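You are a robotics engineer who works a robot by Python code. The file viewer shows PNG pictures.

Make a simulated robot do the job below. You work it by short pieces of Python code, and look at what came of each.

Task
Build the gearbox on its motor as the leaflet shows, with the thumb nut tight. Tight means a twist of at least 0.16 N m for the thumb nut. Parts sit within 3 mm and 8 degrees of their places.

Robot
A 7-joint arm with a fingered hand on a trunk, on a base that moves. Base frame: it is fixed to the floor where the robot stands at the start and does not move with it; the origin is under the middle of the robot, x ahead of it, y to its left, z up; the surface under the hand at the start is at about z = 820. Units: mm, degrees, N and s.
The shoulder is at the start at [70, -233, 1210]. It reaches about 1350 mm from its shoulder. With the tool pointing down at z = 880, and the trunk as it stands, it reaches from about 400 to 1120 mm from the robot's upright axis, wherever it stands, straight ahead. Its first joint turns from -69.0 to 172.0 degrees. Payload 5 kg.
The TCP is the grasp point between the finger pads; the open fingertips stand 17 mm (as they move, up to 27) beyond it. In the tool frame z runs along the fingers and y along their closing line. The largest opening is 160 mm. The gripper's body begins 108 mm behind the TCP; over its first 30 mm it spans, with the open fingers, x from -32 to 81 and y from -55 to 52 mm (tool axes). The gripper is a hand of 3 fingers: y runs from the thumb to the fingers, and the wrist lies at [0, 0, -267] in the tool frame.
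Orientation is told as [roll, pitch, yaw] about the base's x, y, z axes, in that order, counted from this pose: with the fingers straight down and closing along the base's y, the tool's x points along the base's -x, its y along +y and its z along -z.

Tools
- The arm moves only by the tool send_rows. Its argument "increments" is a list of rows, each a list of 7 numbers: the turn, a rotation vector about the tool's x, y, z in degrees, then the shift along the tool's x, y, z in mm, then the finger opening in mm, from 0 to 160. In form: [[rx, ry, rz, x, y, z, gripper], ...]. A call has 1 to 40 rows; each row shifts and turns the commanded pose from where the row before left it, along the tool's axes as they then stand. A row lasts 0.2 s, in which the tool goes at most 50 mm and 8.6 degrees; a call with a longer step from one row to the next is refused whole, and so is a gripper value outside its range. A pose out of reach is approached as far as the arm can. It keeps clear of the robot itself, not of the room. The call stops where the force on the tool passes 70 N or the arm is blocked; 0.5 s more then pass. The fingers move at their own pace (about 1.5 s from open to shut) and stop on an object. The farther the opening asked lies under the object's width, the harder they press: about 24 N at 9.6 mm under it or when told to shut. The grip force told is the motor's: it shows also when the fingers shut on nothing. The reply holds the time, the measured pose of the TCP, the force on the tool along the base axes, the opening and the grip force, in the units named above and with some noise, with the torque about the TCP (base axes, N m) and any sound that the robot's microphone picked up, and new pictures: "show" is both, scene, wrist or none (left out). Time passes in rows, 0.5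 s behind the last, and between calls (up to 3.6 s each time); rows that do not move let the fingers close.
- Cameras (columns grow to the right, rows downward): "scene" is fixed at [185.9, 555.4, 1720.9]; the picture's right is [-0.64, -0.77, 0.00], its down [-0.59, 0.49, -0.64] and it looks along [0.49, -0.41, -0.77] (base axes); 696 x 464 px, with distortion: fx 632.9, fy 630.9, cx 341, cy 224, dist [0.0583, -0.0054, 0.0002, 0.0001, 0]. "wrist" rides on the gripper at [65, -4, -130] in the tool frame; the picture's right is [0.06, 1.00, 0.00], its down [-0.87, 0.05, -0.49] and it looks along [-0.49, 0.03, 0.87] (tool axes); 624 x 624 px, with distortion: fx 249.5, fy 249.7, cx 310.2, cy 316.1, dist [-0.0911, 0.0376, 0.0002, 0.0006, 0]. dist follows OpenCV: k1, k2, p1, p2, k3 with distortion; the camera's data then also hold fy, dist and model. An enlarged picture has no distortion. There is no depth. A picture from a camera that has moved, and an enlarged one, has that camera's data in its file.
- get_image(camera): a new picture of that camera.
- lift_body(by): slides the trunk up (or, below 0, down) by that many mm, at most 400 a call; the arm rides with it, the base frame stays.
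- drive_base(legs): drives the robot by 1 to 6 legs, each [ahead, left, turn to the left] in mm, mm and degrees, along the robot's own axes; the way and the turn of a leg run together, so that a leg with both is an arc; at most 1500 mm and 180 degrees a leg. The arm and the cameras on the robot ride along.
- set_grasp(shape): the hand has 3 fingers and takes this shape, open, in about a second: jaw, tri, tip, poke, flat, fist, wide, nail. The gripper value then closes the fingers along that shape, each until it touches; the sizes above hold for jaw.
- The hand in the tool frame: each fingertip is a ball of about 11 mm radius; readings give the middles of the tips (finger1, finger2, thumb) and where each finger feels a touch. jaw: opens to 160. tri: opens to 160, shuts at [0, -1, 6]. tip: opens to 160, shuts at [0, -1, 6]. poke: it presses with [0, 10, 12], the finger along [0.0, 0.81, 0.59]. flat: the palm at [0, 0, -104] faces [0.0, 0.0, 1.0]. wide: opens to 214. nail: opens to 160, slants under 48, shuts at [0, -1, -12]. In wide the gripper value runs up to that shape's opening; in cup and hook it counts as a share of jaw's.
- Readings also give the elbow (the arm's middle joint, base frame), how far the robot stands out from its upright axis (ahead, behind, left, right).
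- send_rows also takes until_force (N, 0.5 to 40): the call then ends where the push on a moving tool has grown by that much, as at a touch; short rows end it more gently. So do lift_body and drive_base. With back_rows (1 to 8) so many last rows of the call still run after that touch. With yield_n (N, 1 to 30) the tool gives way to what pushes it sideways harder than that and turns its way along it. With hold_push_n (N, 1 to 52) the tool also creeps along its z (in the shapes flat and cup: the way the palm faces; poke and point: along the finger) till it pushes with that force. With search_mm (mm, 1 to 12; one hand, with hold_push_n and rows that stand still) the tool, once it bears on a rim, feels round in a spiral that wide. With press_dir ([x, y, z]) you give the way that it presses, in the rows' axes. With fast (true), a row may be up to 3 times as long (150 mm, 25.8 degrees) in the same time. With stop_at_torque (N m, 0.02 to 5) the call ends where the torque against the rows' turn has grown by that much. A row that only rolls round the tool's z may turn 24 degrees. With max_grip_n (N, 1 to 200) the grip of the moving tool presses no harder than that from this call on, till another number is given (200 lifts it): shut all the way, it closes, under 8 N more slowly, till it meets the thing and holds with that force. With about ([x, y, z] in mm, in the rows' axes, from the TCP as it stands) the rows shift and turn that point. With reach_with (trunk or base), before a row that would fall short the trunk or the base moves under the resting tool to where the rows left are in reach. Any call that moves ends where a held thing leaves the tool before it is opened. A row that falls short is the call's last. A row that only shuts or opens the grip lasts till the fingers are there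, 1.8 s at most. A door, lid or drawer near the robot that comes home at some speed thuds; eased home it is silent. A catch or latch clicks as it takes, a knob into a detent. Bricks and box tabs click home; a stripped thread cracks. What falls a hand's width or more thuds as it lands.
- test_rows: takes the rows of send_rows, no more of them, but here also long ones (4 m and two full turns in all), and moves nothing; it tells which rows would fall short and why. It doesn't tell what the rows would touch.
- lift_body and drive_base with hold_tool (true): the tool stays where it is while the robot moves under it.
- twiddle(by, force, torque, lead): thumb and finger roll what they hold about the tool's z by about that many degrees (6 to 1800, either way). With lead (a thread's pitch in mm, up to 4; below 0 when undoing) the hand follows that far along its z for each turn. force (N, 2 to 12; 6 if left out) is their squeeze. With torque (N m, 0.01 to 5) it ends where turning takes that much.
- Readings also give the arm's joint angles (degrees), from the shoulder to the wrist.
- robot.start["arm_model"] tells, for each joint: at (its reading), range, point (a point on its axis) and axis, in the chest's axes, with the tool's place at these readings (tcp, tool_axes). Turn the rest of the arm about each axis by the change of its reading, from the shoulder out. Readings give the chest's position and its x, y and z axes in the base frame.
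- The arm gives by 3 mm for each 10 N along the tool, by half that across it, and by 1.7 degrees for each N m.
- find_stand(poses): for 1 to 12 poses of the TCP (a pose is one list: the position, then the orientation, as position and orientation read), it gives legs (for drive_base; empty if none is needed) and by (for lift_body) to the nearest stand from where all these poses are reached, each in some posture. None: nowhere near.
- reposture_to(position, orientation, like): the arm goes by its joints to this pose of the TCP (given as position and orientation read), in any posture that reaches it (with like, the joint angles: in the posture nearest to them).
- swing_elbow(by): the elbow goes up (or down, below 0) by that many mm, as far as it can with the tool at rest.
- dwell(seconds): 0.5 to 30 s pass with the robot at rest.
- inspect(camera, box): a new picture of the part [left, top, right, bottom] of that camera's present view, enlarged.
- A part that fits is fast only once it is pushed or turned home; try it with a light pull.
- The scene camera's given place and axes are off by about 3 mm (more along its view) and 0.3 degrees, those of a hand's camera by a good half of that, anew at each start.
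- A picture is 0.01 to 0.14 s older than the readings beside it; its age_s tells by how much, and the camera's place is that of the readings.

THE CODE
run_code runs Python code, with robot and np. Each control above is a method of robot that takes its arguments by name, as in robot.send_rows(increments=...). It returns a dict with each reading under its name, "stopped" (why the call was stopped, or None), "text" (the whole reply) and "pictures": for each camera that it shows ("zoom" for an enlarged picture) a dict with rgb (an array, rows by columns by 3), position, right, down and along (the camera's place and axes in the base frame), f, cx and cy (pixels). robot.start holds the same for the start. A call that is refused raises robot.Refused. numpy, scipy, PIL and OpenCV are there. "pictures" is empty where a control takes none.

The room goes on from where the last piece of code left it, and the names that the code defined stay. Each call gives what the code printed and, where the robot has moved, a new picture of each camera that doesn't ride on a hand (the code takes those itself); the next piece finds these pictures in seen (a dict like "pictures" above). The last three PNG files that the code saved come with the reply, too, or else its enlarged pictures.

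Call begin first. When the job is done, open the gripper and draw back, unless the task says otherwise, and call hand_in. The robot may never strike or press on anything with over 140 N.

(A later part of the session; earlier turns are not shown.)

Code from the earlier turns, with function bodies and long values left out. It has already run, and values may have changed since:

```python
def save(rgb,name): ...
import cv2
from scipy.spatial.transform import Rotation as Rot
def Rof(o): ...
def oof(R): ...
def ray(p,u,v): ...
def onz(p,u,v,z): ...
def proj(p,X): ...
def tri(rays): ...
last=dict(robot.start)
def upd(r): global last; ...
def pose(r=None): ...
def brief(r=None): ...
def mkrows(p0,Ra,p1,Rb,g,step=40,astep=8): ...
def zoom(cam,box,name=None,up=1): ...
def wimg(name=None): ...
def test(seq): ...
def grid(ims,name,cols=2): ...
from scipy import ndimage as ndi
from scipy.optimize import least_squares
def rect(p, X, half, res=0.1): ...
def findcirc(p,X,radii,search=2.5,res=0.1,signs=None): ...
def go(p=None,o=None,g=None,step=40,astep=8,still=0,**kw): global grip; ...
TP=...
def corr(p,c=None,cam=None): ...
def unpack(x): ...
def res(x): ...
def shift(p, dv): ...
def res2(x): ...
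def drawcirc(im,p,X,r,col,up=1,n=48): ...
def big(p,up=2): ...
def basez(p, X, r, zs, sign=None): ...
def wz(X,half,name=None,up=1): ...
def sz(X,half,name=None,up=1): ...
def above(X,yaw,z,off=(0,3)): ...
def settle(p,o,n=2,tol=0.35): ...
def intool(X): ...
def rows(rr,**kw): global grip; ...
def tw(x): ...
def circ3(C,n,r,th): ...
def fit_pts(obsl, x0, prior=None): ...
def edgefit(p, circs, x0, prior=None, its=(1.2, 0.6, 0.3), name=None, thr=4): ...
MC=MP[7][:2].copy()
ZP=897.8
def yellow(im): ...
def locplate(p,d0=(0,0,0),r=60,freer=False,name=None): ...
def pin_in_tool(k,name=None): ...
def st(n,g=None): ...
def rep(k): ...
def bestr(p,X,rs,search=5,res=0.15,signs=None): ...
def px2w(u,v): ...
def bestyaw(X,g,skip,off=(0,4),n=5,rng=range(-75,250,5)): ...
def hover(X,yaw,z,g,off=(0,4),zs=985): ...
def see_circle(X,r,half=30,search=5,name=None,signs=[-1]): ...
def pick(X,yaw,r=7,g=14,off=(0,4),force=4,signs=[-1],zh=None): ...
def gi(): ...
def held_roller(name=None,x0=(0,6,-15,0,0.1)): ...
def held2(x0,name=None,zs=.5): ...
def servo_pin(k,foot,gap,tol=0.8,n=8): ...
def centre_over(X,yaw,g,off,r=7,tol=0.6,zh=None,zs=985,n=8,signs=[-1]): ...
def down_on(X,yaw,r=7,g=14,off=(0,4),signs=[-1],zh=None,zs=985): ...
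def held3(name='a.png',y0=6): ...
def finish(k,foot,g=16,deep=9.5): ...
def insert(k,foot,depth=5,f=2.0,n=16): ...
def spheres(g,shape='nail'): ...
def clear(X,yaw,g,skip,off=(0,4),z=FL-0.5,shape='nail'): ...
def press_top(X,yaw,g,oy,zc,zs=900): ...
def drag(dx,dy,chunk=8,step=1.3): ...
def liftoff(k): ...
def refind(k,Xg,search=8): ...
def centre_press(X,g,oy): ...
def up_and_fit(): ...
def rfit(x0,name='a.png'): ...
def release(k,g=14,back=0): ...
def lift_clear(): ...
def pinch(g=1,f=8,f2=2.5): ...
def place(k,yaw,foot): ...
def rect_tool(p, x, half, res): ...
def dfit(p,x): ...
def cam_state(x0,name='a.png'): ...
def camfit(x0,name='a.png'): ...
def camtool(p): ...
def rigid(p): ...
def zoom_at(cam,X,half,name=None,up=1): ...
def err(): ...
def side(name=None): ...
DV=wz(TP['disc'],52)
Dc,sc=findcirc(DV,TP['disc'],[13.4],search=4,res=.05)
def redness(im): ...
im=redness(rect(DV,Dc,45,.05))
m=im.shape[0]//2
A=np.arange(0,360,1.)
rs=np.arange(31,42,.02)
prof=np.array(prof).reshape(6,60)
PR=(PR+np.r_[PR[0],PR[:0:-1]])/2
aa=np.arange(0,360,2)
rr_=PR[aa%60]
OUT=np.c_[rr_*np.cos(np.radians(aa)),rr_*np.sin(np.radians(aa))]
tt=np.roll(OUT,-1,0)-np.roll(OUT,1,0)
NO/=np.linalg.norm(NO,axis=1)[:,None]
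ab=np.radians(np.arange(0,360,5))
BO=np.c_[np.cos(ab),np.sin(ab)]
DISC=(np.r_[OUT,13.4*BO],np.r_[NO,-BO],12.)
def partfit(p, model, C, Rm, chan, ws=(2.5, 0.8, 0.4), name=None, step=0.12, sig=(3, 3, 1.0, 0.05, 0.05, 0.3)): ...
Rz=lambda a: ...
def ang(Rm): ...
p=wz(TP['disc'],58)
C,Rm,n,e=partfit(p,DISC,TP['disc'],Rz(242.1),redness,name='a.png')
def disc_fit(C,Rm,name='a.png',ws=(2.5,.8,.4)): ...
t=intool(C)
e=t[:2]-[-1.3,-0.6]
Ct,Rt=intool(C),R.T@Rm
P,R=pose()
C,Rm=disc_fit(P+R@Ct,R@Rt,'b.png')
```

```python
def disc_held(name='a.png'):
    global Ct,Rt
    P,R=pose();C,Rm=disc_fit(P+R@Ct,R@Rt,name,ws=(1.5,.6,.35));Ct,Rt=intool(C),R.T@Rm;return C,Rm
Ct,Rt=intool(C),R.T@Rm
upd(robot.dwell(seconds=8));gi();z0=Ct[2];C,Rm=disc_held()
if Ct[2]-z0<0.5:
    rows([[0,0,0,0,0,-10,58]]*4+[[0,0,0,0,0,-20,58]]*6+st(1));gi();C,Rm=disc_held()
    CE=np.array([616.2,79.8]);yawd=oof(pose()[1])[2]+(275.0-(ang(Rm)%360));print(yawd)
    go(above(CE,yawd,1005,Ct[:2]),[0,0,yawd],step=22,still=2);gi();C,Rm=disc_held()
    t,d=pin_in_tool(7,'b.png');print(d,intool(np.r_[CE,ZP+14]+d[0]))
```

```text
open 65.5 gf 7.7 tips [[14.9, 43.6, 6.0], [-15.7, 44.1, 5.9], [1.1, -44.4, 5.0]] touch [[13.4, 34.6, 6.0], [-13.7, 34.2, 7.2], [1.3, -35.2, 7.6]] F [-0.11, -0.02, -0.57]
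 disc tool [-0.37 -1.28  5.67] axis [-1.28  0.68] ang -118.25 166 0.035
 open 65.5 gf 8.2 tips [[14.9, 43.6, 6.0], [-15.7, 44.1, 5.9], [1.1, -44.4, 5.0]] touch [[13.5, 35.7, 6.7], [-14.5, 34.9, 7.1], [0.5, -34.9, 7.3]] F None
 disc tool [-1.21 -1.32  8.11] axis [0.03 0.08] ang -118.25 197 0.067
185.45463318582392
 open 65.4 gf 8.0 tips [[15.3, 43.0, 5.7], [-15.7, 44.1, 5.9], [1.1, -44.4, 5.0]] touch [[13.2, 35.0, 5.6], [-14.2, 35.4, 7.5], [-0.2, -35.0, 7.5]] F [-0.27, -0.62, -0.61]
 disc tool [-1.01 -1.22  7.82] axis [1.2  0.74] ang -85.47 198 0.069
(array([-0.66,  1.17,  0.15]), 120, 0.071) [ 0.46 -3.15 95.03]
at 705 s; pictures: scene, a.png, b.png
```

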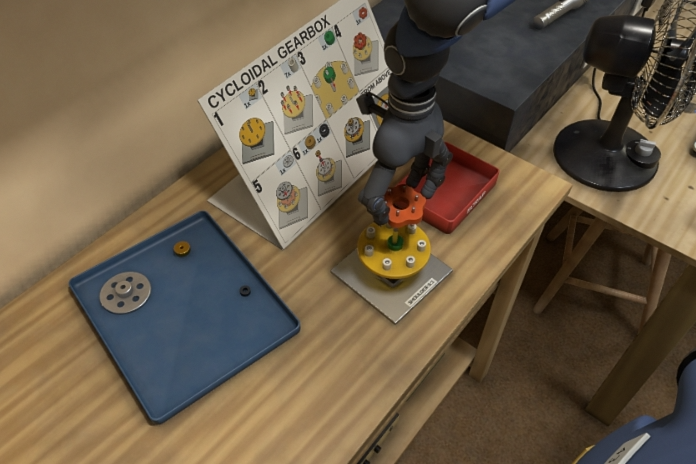

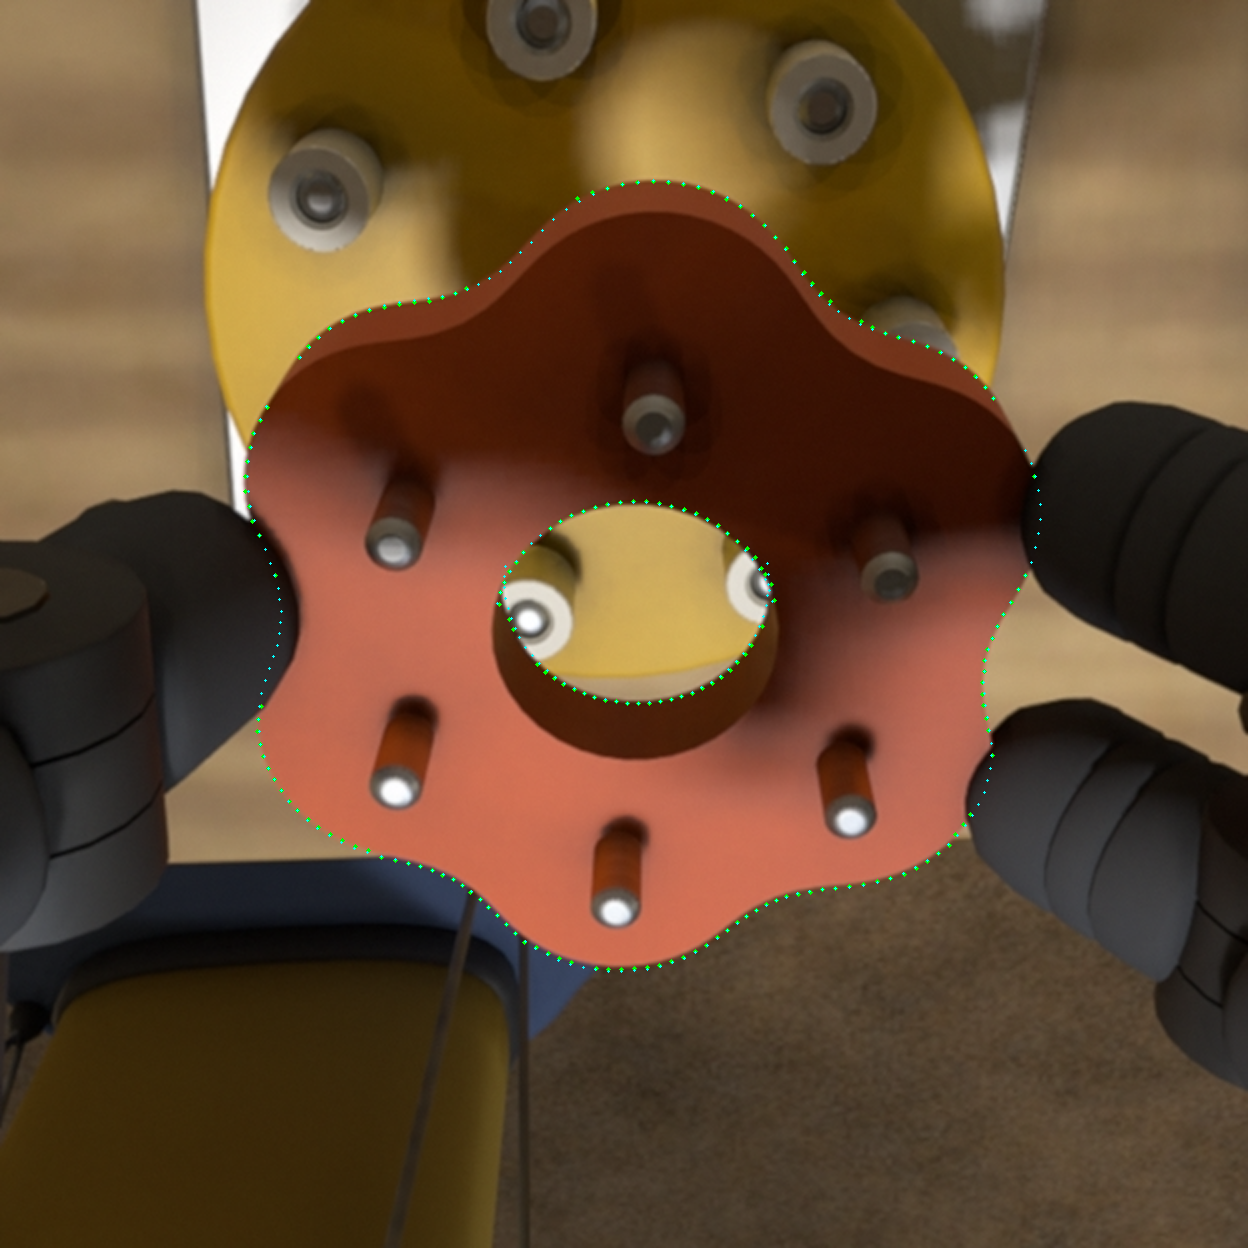

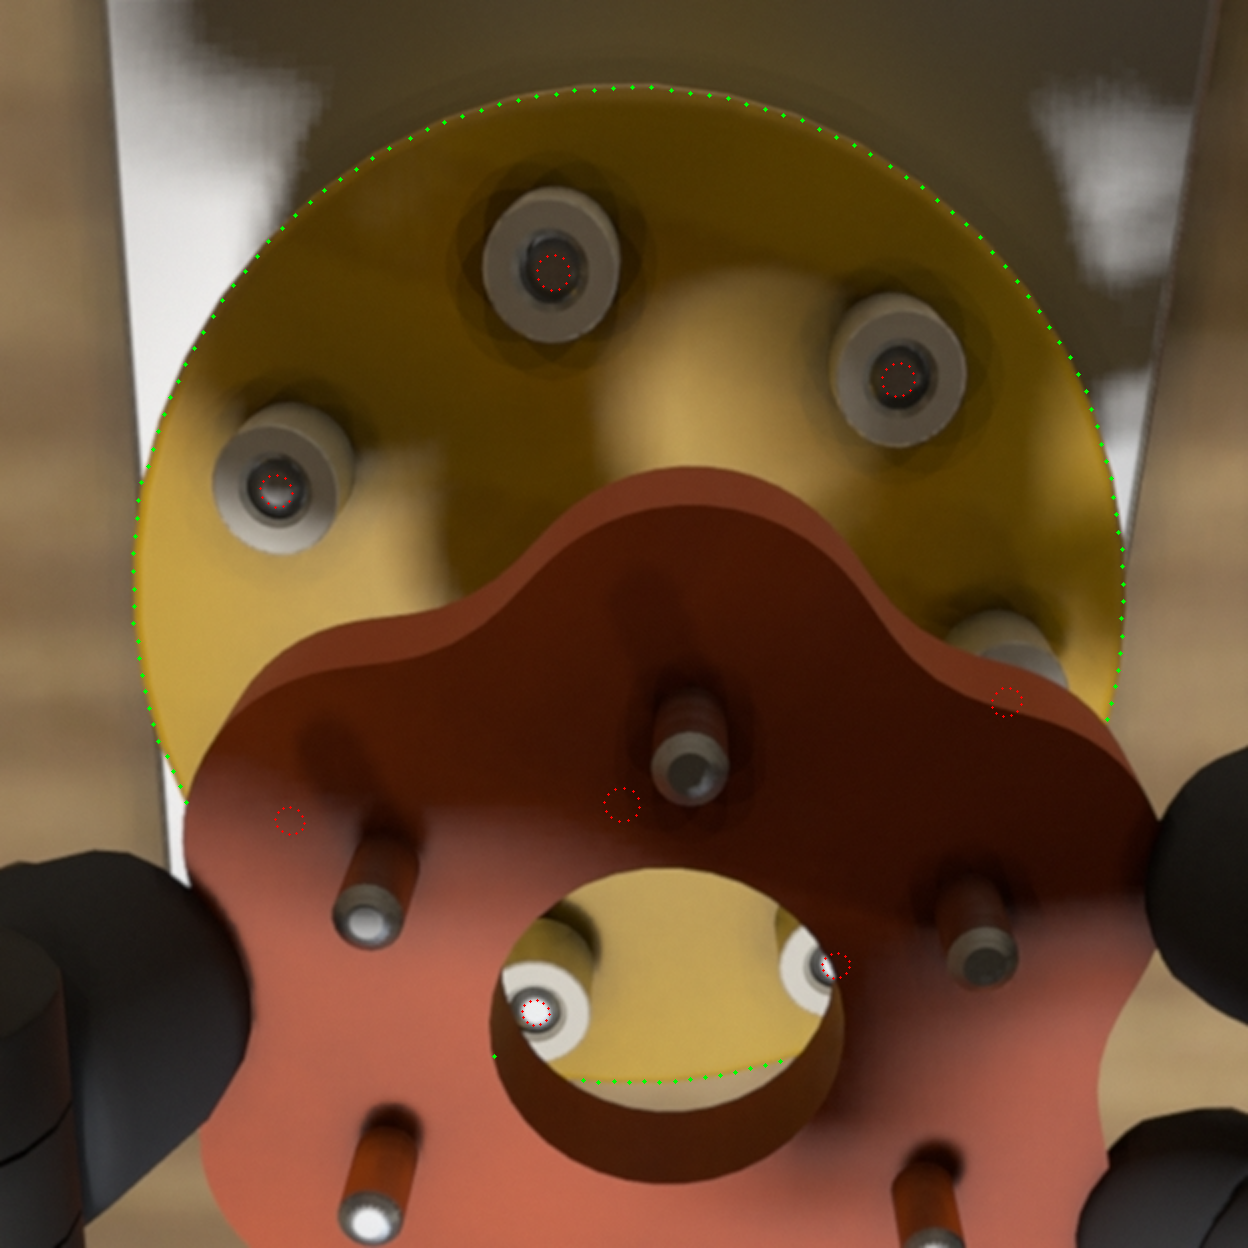

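```python
def disc_err(name='a.png'):
    C,Rm=disc_held(name);t,d=pin_in_tool(7);tg=np.r_[CE,ZP+14]+d[0];foot=C-12*Rm[:,2]
    e=pose()[1].T@(tg-foot)+[.25,0,0];da=((275.0-ang(Rm)+180)%360)-180;print('  e',e,'da',round(da,2),'F',last.get('mean force') or last['contact_force'],d[1:]);return e,da
e,da=disc_err()
rows([[0,0,-da/5,e[0]/5,e[1]/5,6,58]]*5+st(2));e,da=disc_err()
n=8;rows([[0,0,-da/n,e[0]/n,e[1]/n,(e[2]-10)/n,58]]*n+st(2),until_force=3);e,da=disc_err()
n=4;rows([[0,0,-da/n,e[0]/n,e[1]/n,(e[2]-3)/n,58]]*n+st(2),until_force=2);e,da=disc_err();gi()
sz(np.r_[MC,915],60,'b.png',2)
```

```text
disc tool [-1.03 -1.24  7.87] axis [1.16 0.81] ang -85.41 195 0.067
  e [ 1.95 -1.95 75.19] da 0.41 F [-0.27, -0.62, -0.61] (121, 0.083)
 disc tool [-0.99 -1.04  7.4 ] axis [-0.  -0.9] ang -84.56 179 0.08
  e [ 0.01 -0.03 44.93] da -0.44 F [-0.07, -0.07, -0.88] (101, 0.068)
 disc tool [-0.67 -1.33  7.35] axis [-0.49  0.14] ang -85.45 187 0.058
  e [-0.82  0.43 10.71] da 0.45 F [-0.01, -0.01, -0.61] (104, 0.07)
 disc tool [-0.59 -1.35  7.2 ] axis [-0.57  0.23] ang -84.81 176 0.052
  e [-0.06  0.65  2.82] da -0.19 F [0.41, -0.3, -0.59] (112, 0.063)
 open 65.4 gf 8.3 tips [[15.3, 43.0, 5.7], [-15.7, 44.1, 5.9], [1.1, -44.4, 5.0]] touch [[13.0, 34.4, 5.7], [-13.6, 34.6, 6.5], [-0.1, -35.1, 7.0]] F [0.41, -0.3, -0.59]
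at 711 s; pictures: scene, a.png, b.png
```

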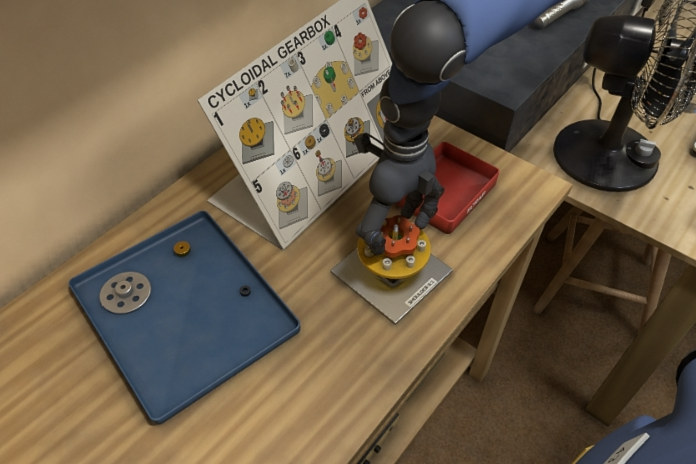

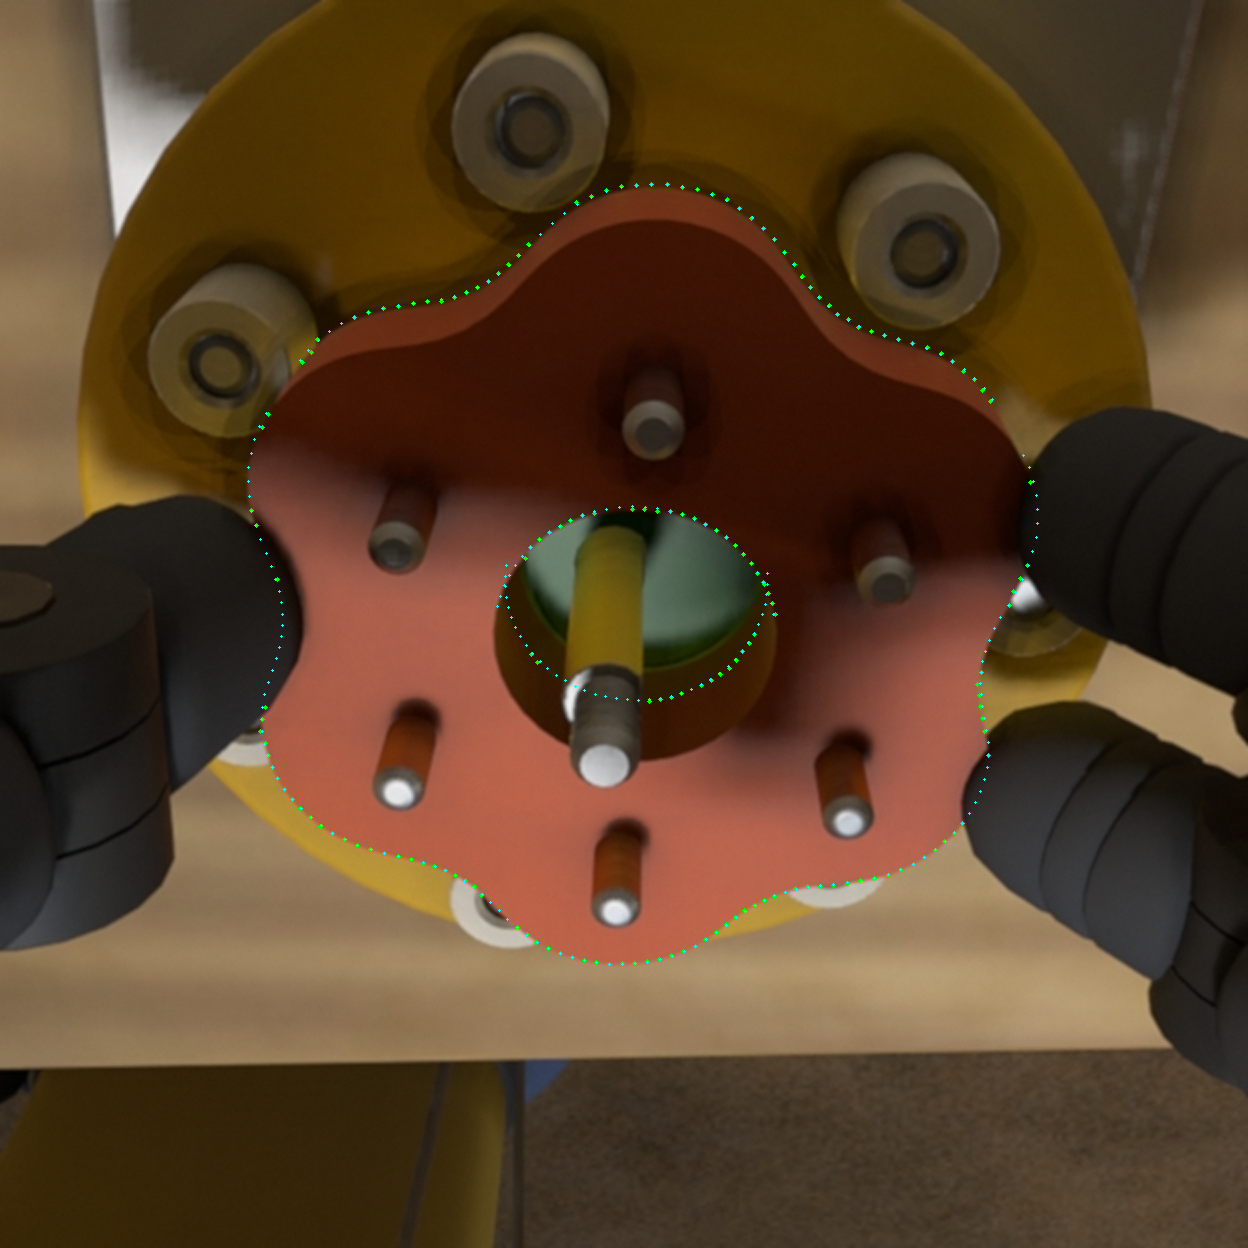

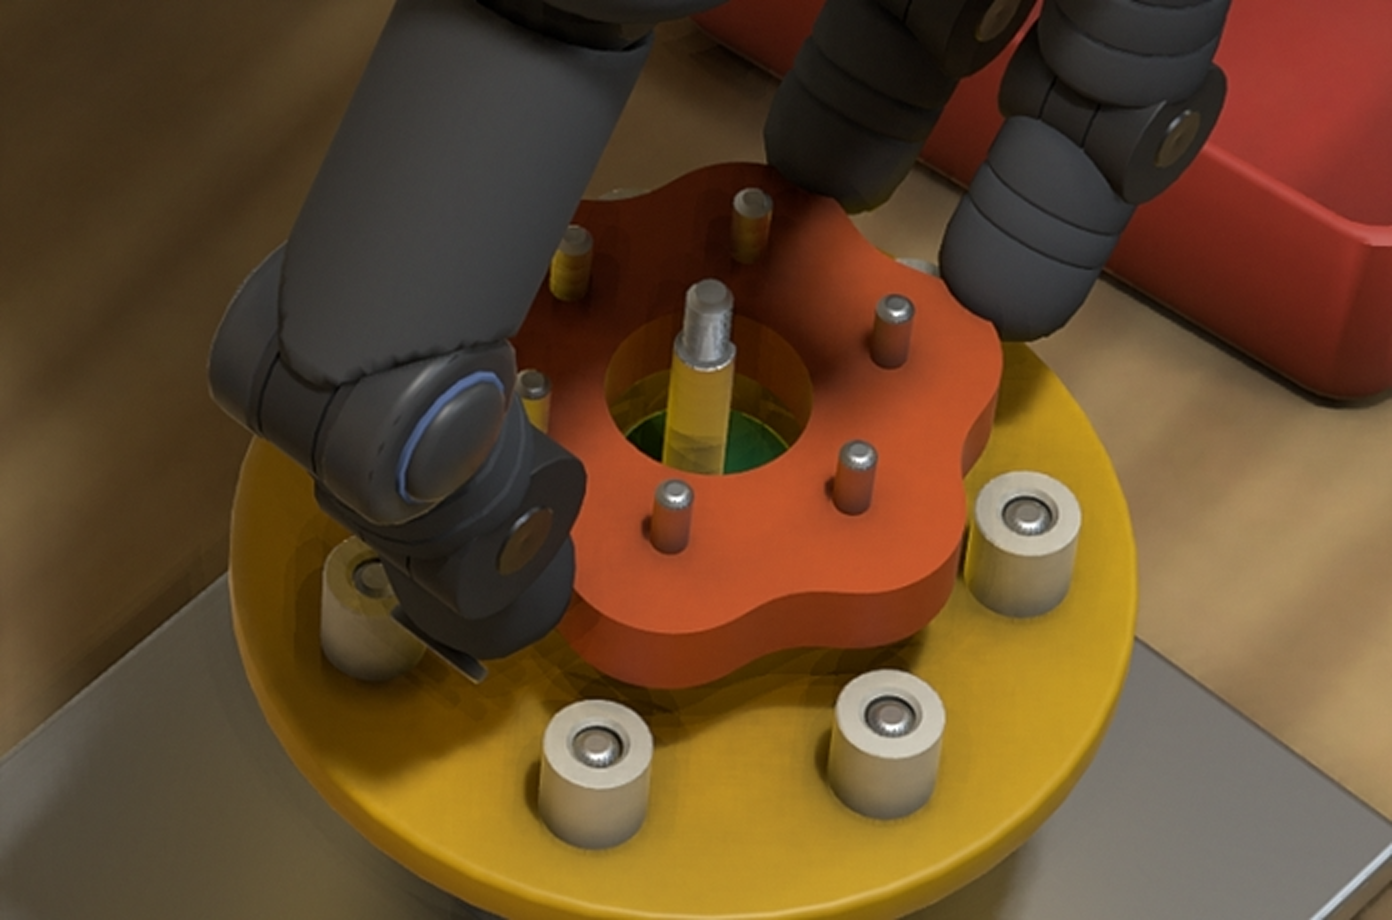

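```python
import inspect as _i
print(disc_err())
brief()
```

```text
 disc tool [-0.59 -1.36  7.18] axis [-0.56  0.24] ang -84.84 182 0.062
  e [-0.06  0.63  2.88] da -0.16 F [0.41, -0.3, -0.59] (112, 0.06)
(array([-0.06,  0.63,  2.88]), np.float64(-0.15568272885161605))
t 710.5 pos [616.0, 79.5, 934.0] ori [-0.1, -0.3, -174.4] F [0.2, 0.4, -0.1] T [0.0, 0.0, 0.0] open 65.4 gf 8.3 stop None
at 711 s; pictures: a.png
```

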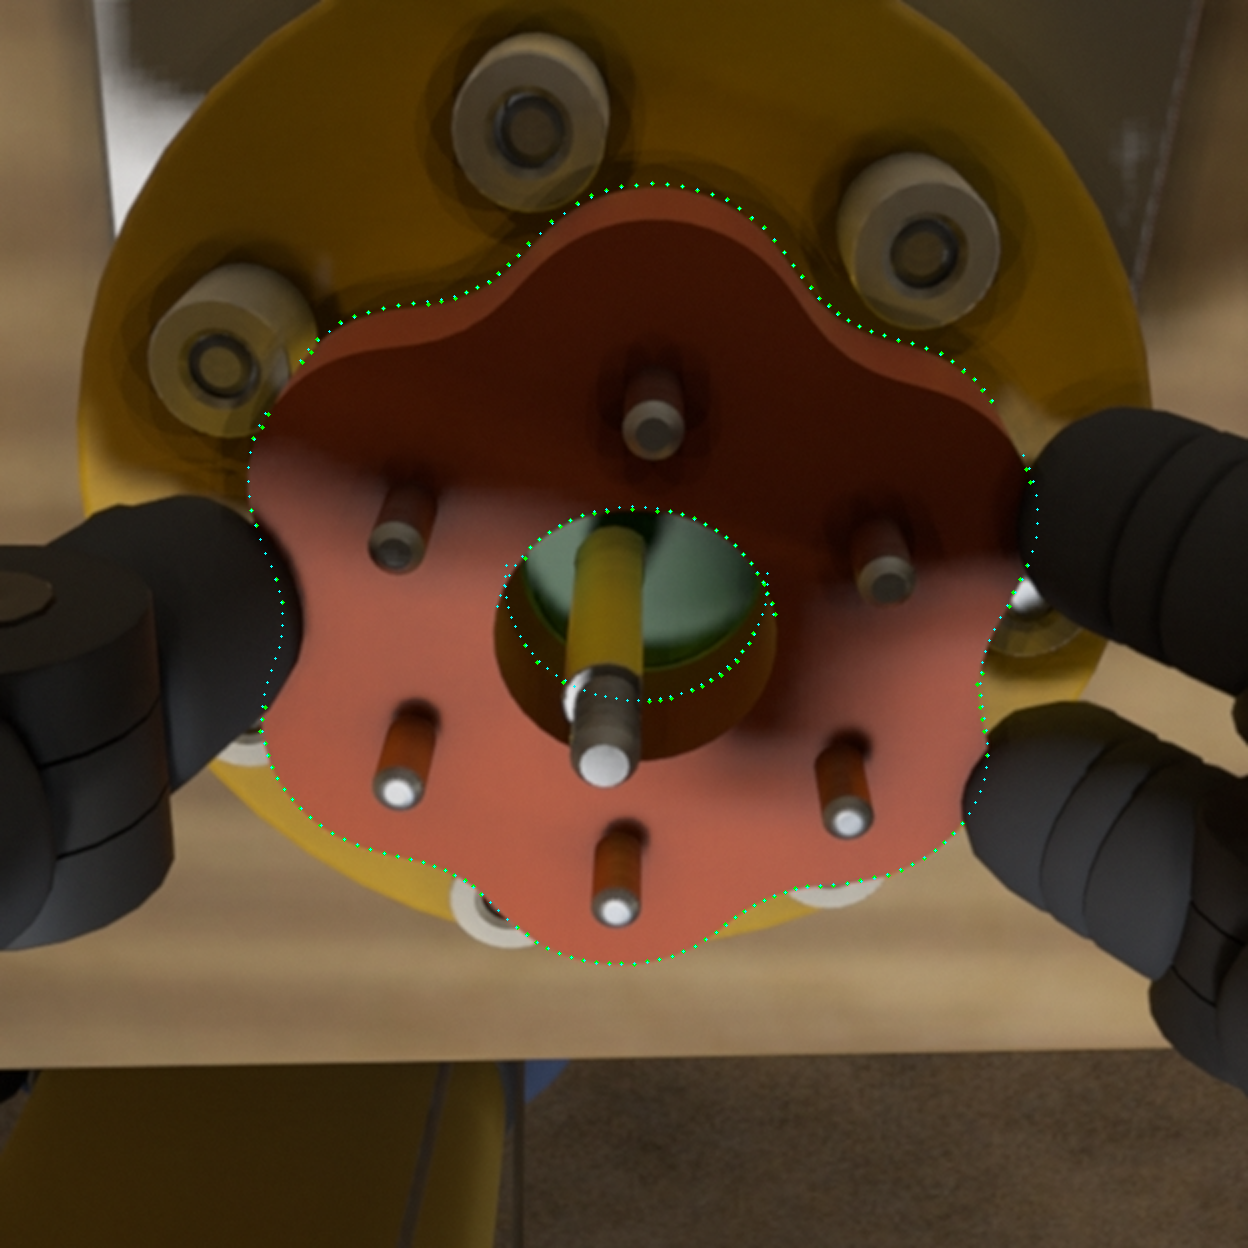

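```python
rows([[0,0,0.16,-0.06,0.63,1.5,58]]+st(3)); brief()
e,da=disc_err()
```

```text
t 711.4 pos [618.2, 79.2, 932.1] ori [-0.1, -0.3, -174.4] F [0.3, -0.2, -1.6] T [-0.04, 0.01, 0.01] open 65.4 gf 7.8 stop None
 disc tool [-0.61 -1.33  7.25] axis [-0.47  0.16] ang -84.86 182 0.061
  e [-0.24 -0.54  1.53] da -0.14 F [-0.3, 0.14, -0.42] (113, 0.074)
at 711 s; pictures: scene, a.png
```

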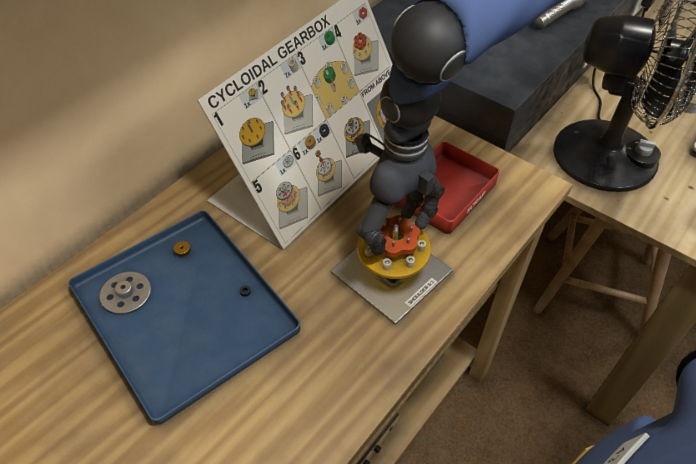

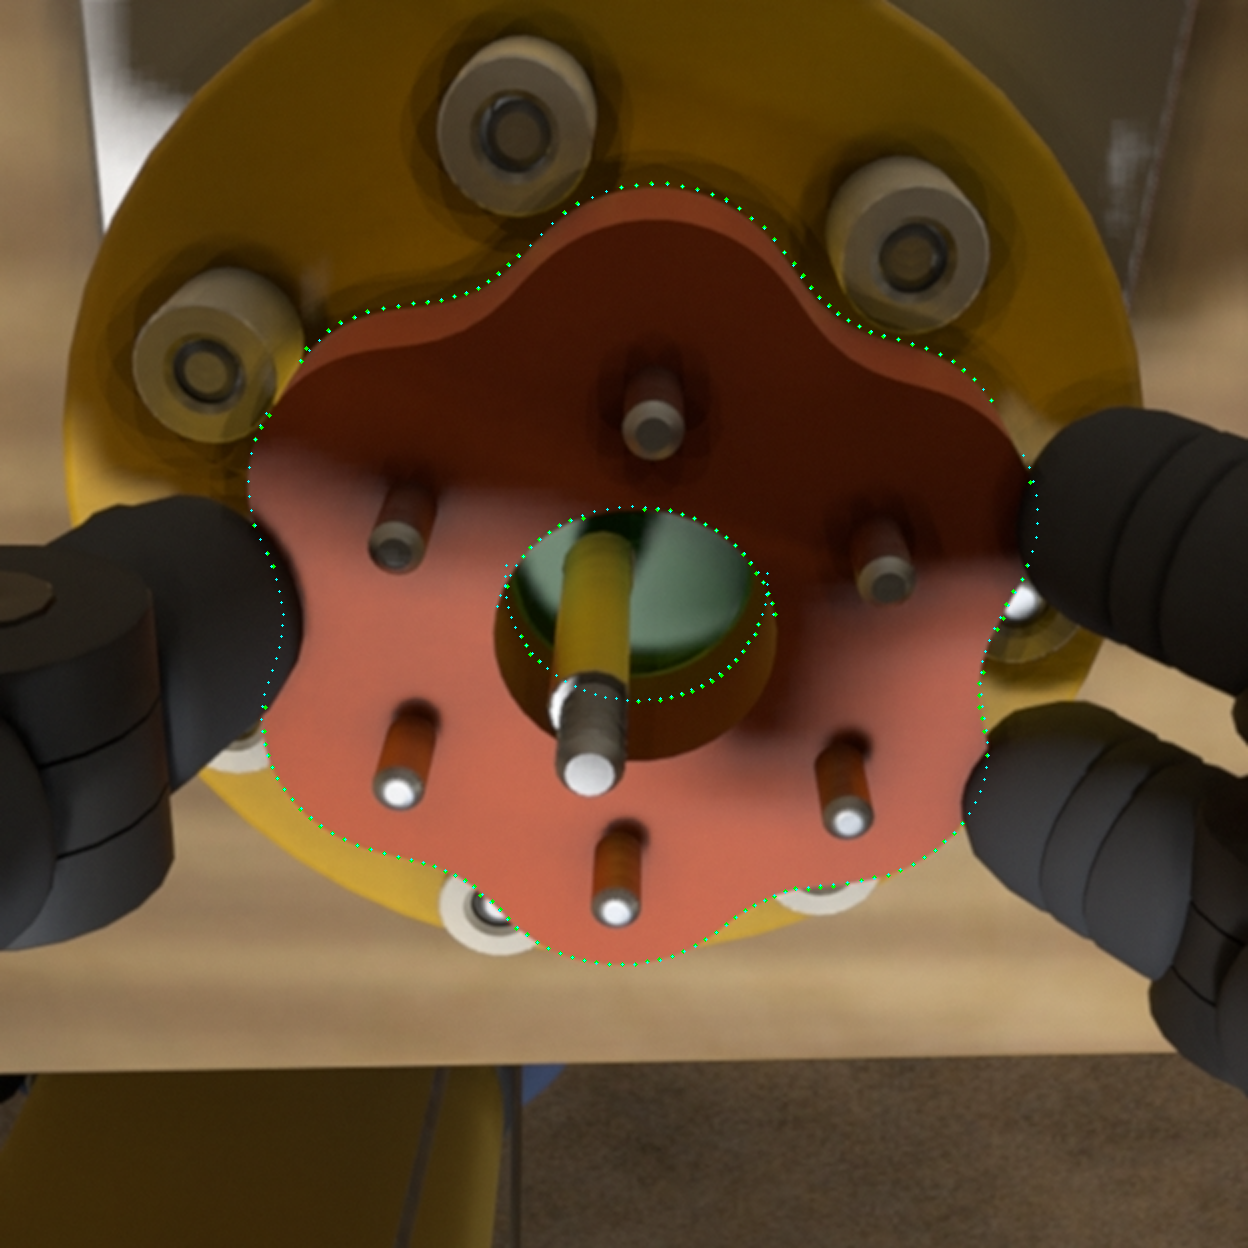

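```python
for it in range(4):
    rows([[0,0,-da*0.5,e[0]*0.7,e[1]*0.7,0,58]]+st(3)); brief()
    e,da=disc_err()
    if np.hypot(e[0],e[1])<0.25: break
```

```text
t 712.3 pos [615.8, 80.4, 932.1] ori [-0.1, -0.2, -174.4] F [-0.2, -0.8, -1.0] T [0.0, 0.03, 0.01] open 65.4 gf 8.1 stop None
 disc tool [-0.59 -1.36  7.2 ] axis [-0.65  0.16] ang -84.92 186 0.06
  e [0.38 0.43 1.63] da -0.08 F [0.03, 0.07, -0.5] (112, 0.058)
t 713.2 pos [615.8, 80.3, 932.1] ori [-0.1, -0.2, -174.4] F [-0.3, 0.4, 0.0] T [-0.01, -0.02, -0.01] open 65.4 gf 8.3 stop None
 disc tool [-0.57 -1.38  7.14] axis [-0.69  0.29] ang -84.8 185 0.06
  e [0.3  0.39 1.57] da -0.2 F [0.03, 0.03, -0.67] (112, 0.057)
t 714.1 pos [617.3, 79.6, 931.6] ori [-0.1, -0.2, -174.4] F [-0.5, 0.0, -1.2] T [0.03, 0.0, 0.0] open 65.4 gf 7.8 stop None
 disc tool [-0.59 -1.37  7.21] axis [-0.64  0.23] ang -84.82 188 0.058
  e [ 0.62 -0.48  1.05] da -0.18 F [-0.2, 0.03, -0.51] (114, 0.045)
t 715.1 pos [616.9, 80.5, 931.9] ori [0.1, -0.1, -174.8] F [-0.5, 0.3, -1.5] T [-0.03, -0.01, 0.0] open 65.4 gf 7.2 stop None
 disc tool [-0.57 -1.37  7.11] axis [-0.89  0.43] ang -85.21 176 0.06
  e [-0.37 -0.21  1.15] da 0.21 F [-0.06, 0.18, -0.8] (115, 0.065)
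at 715 s; pictures: scene, a.png
```

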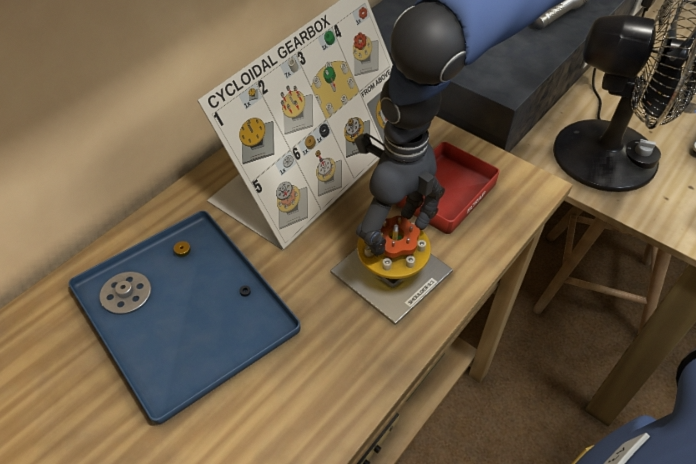

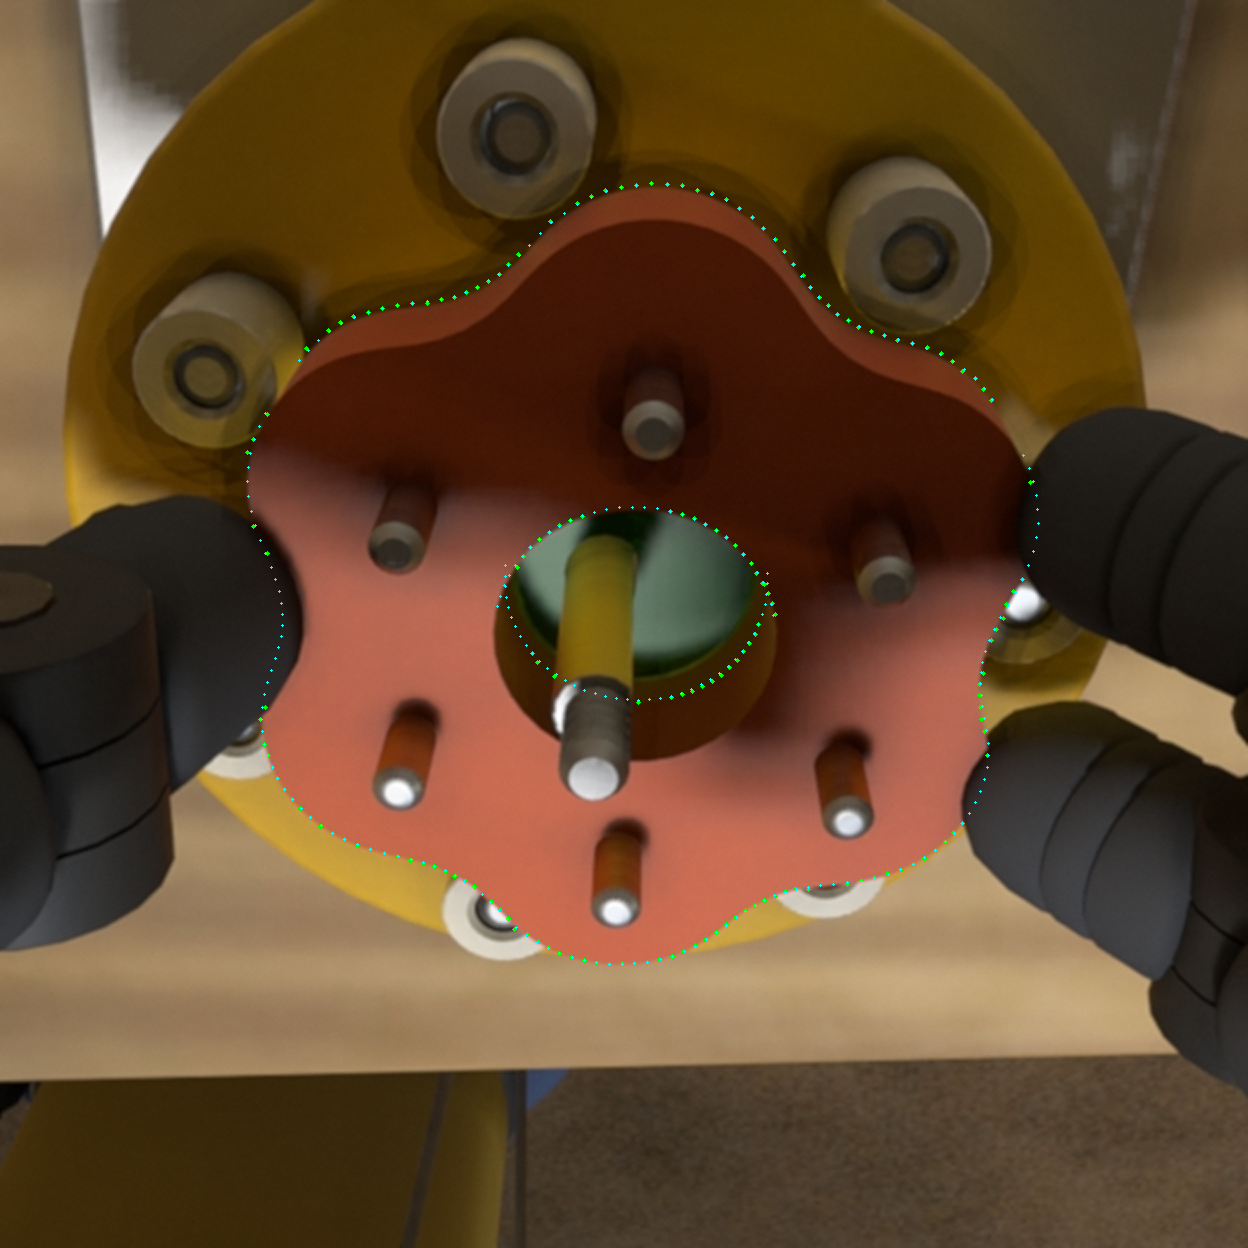

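```python
r=rows([[0,0,0,0.1,0.05,1,58]]+[[0,0,0,0,0,0.7,58]]*6,until_force=2); brief()
rows(st(3))
e,da=disc_err()
```

```text
t 716.7 pos [618.5, 80.9, 927.1] ori [0.1, -0.1, -174.8] F [-1.3, -0.5, -0.4] T [-0.01, -0.03, -0.02] open 65.4 gf 8.0 stop None
 disc tool [-0.64 -1.44  7.11] axis [-2.12  0.39] ang -85.21 170 0.07
  e [-1.09  0.38 -3.23] da 0.21 F [-0.14, 0.16, 0.27] (124, 0.049)
at 717 s; pictures: scene, a.png
```

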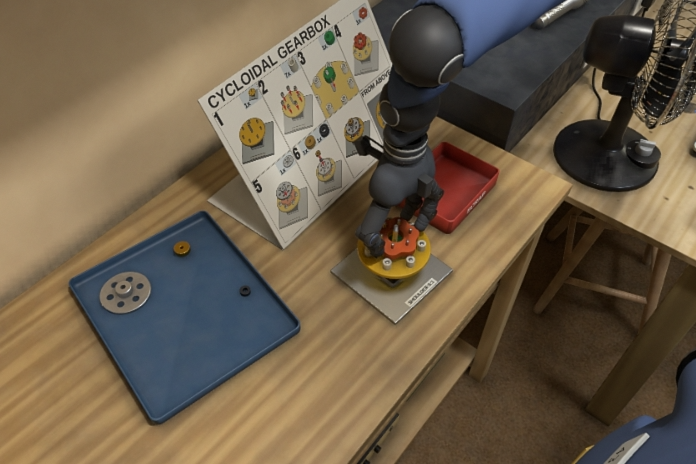

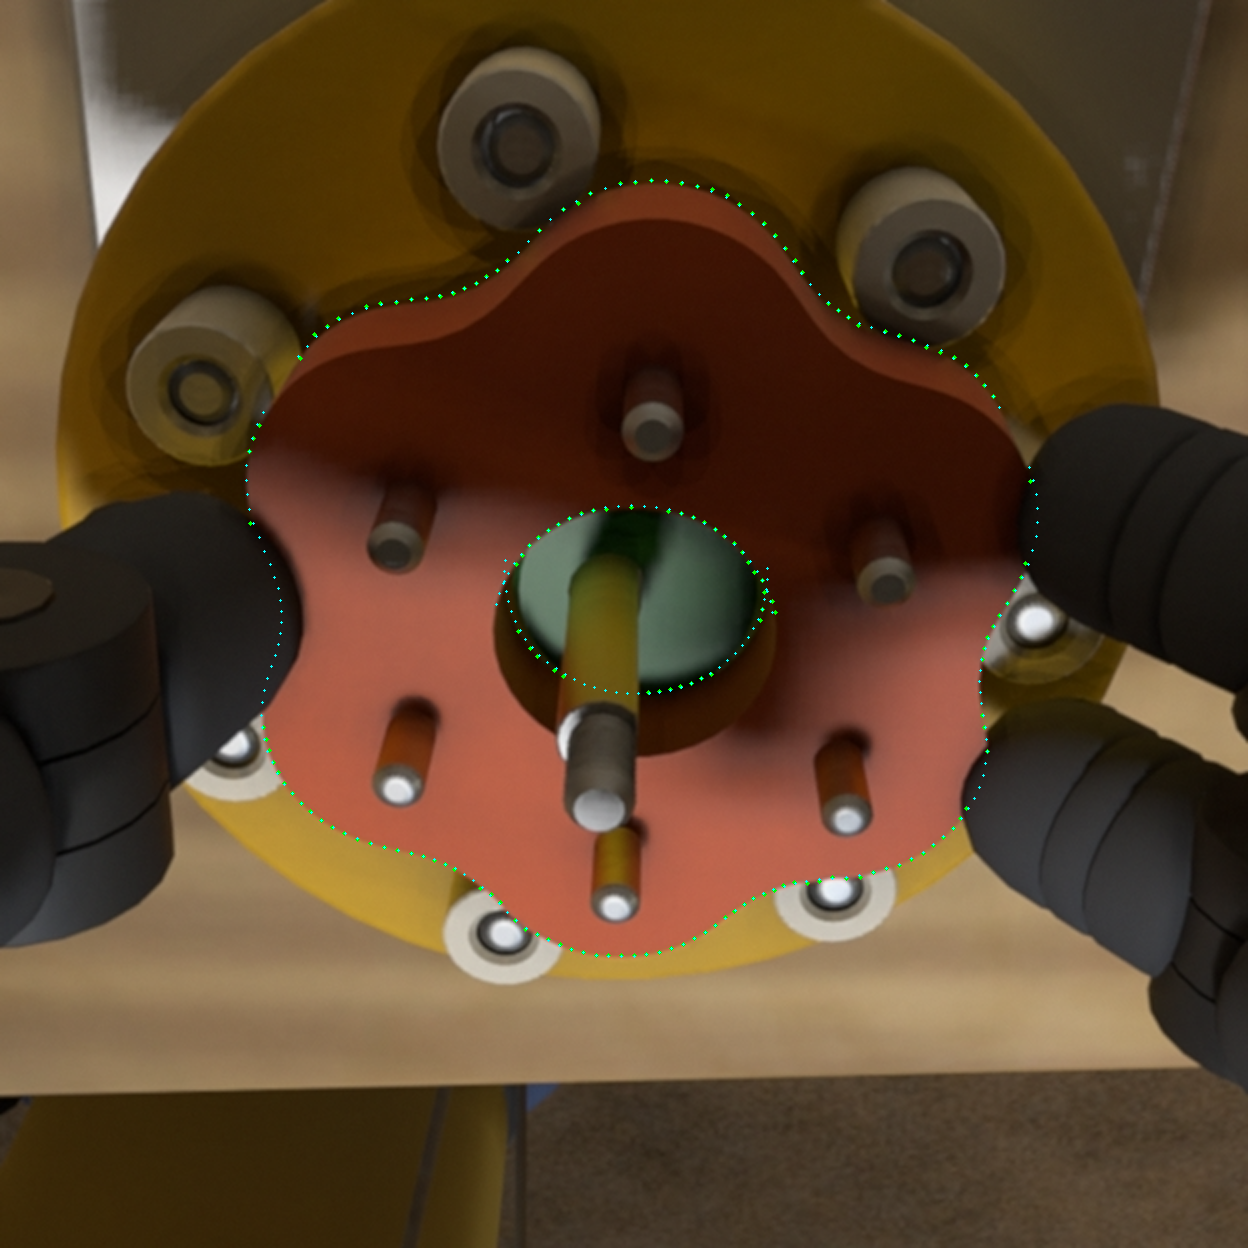

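```python
r=rows([[0,0,0,-0.5,0.15,0,58],[0,0,0,-0.4,0.1,0.3,58]]+st(3)); brief()
e,da=disc_err()
```

```text
t 718.5 pos [616.2, 79.4, 927.5] ori [0.1, -0.1, -174.8] F [0.3, 0.0, 0.3] T [0.02, -0.01, -0.01] open 65.2 gf 7.7 stop None
 disc tool [-0.51 -1.47  6.85] axis [-3.41  0.37] ang -85.19 172 0.053
  e [-0.2  -0.75 -3.61] da 0.19 F [0.04, -0.15, 0.21] (127, 0.052)
at 719 s; pictures: scene, a.png
```

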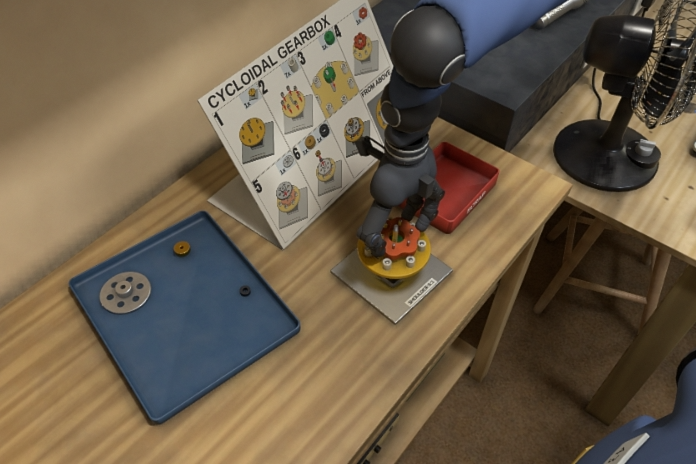

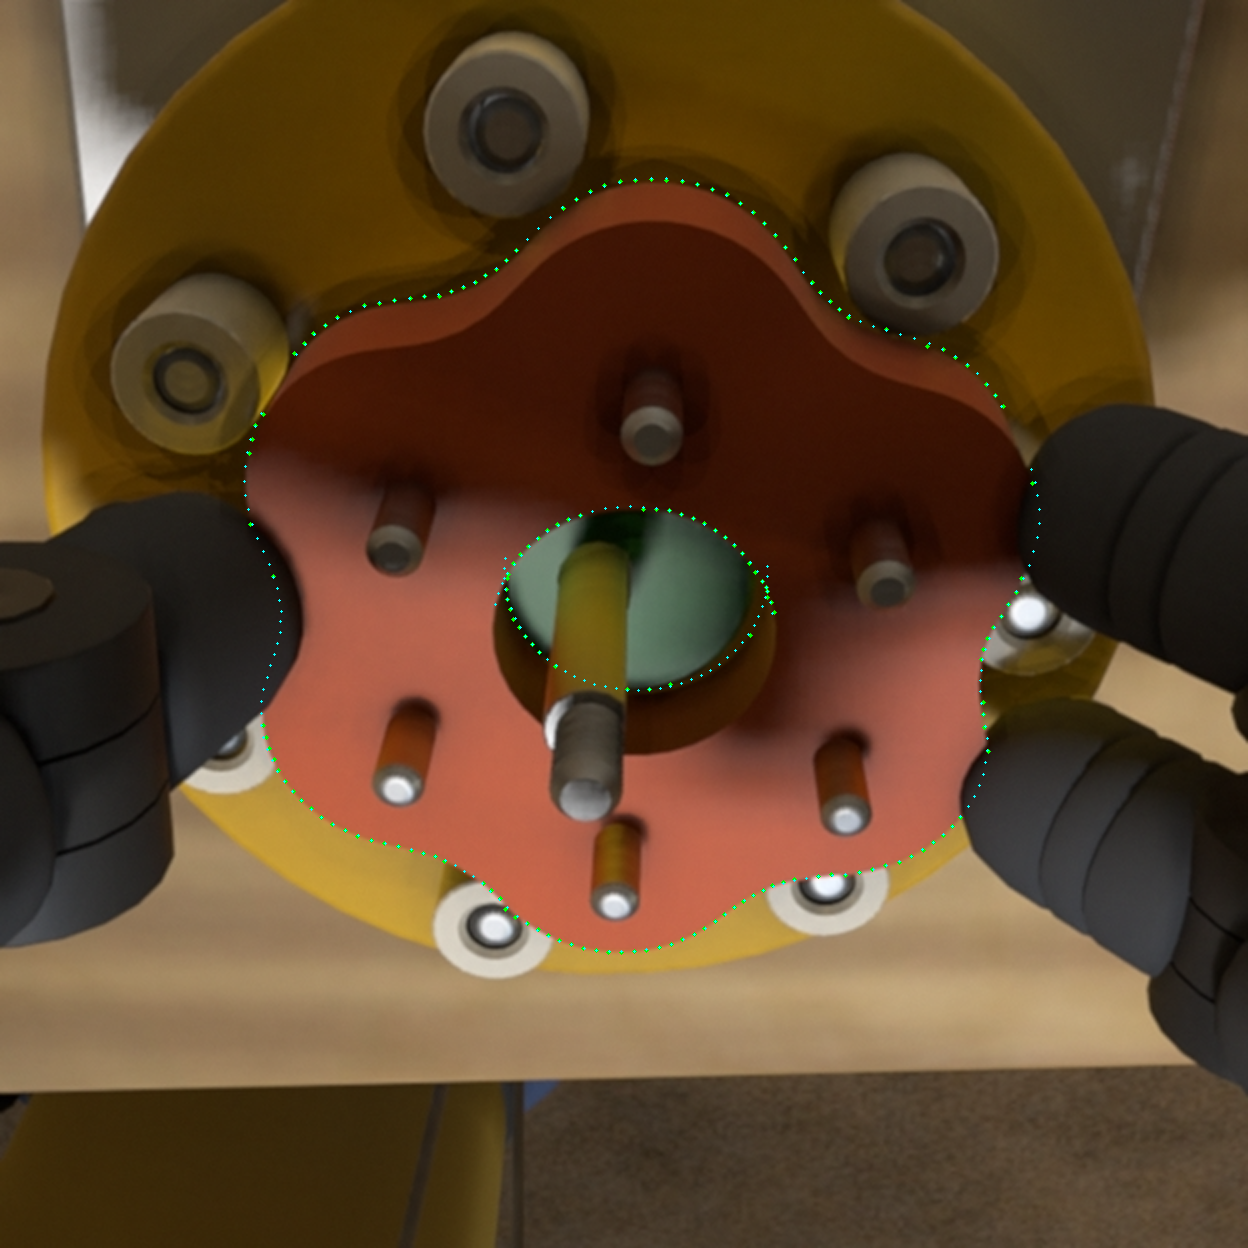

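```python
r=rows([[0,0,0,0,-0.45,0,58],[0,0,0,0,0,0.5,58],[0,0,0,0,0,0.5,58]]+st(3)); brief()
e,da=disc_err()
```

```text
t 719.8 pos [616.5, 79.2, 925.9] ori [0.1, -0.1, -174.8] F [-1.7, 0.7, 0.9] T [-0.02, -0.06, 0.03] open 65.2 gf 8.0 stop None
 disc tool [-0.68 -1.63  6.88] axis [-4.65  0.49] ang -85.28 166 0.052
  e [-0.34 -0.5  -4.42] da 0.28 F [-0.57, 0.44, 0.65] (127, 0.064)
at 720 s; pictures: scene, a.png
```

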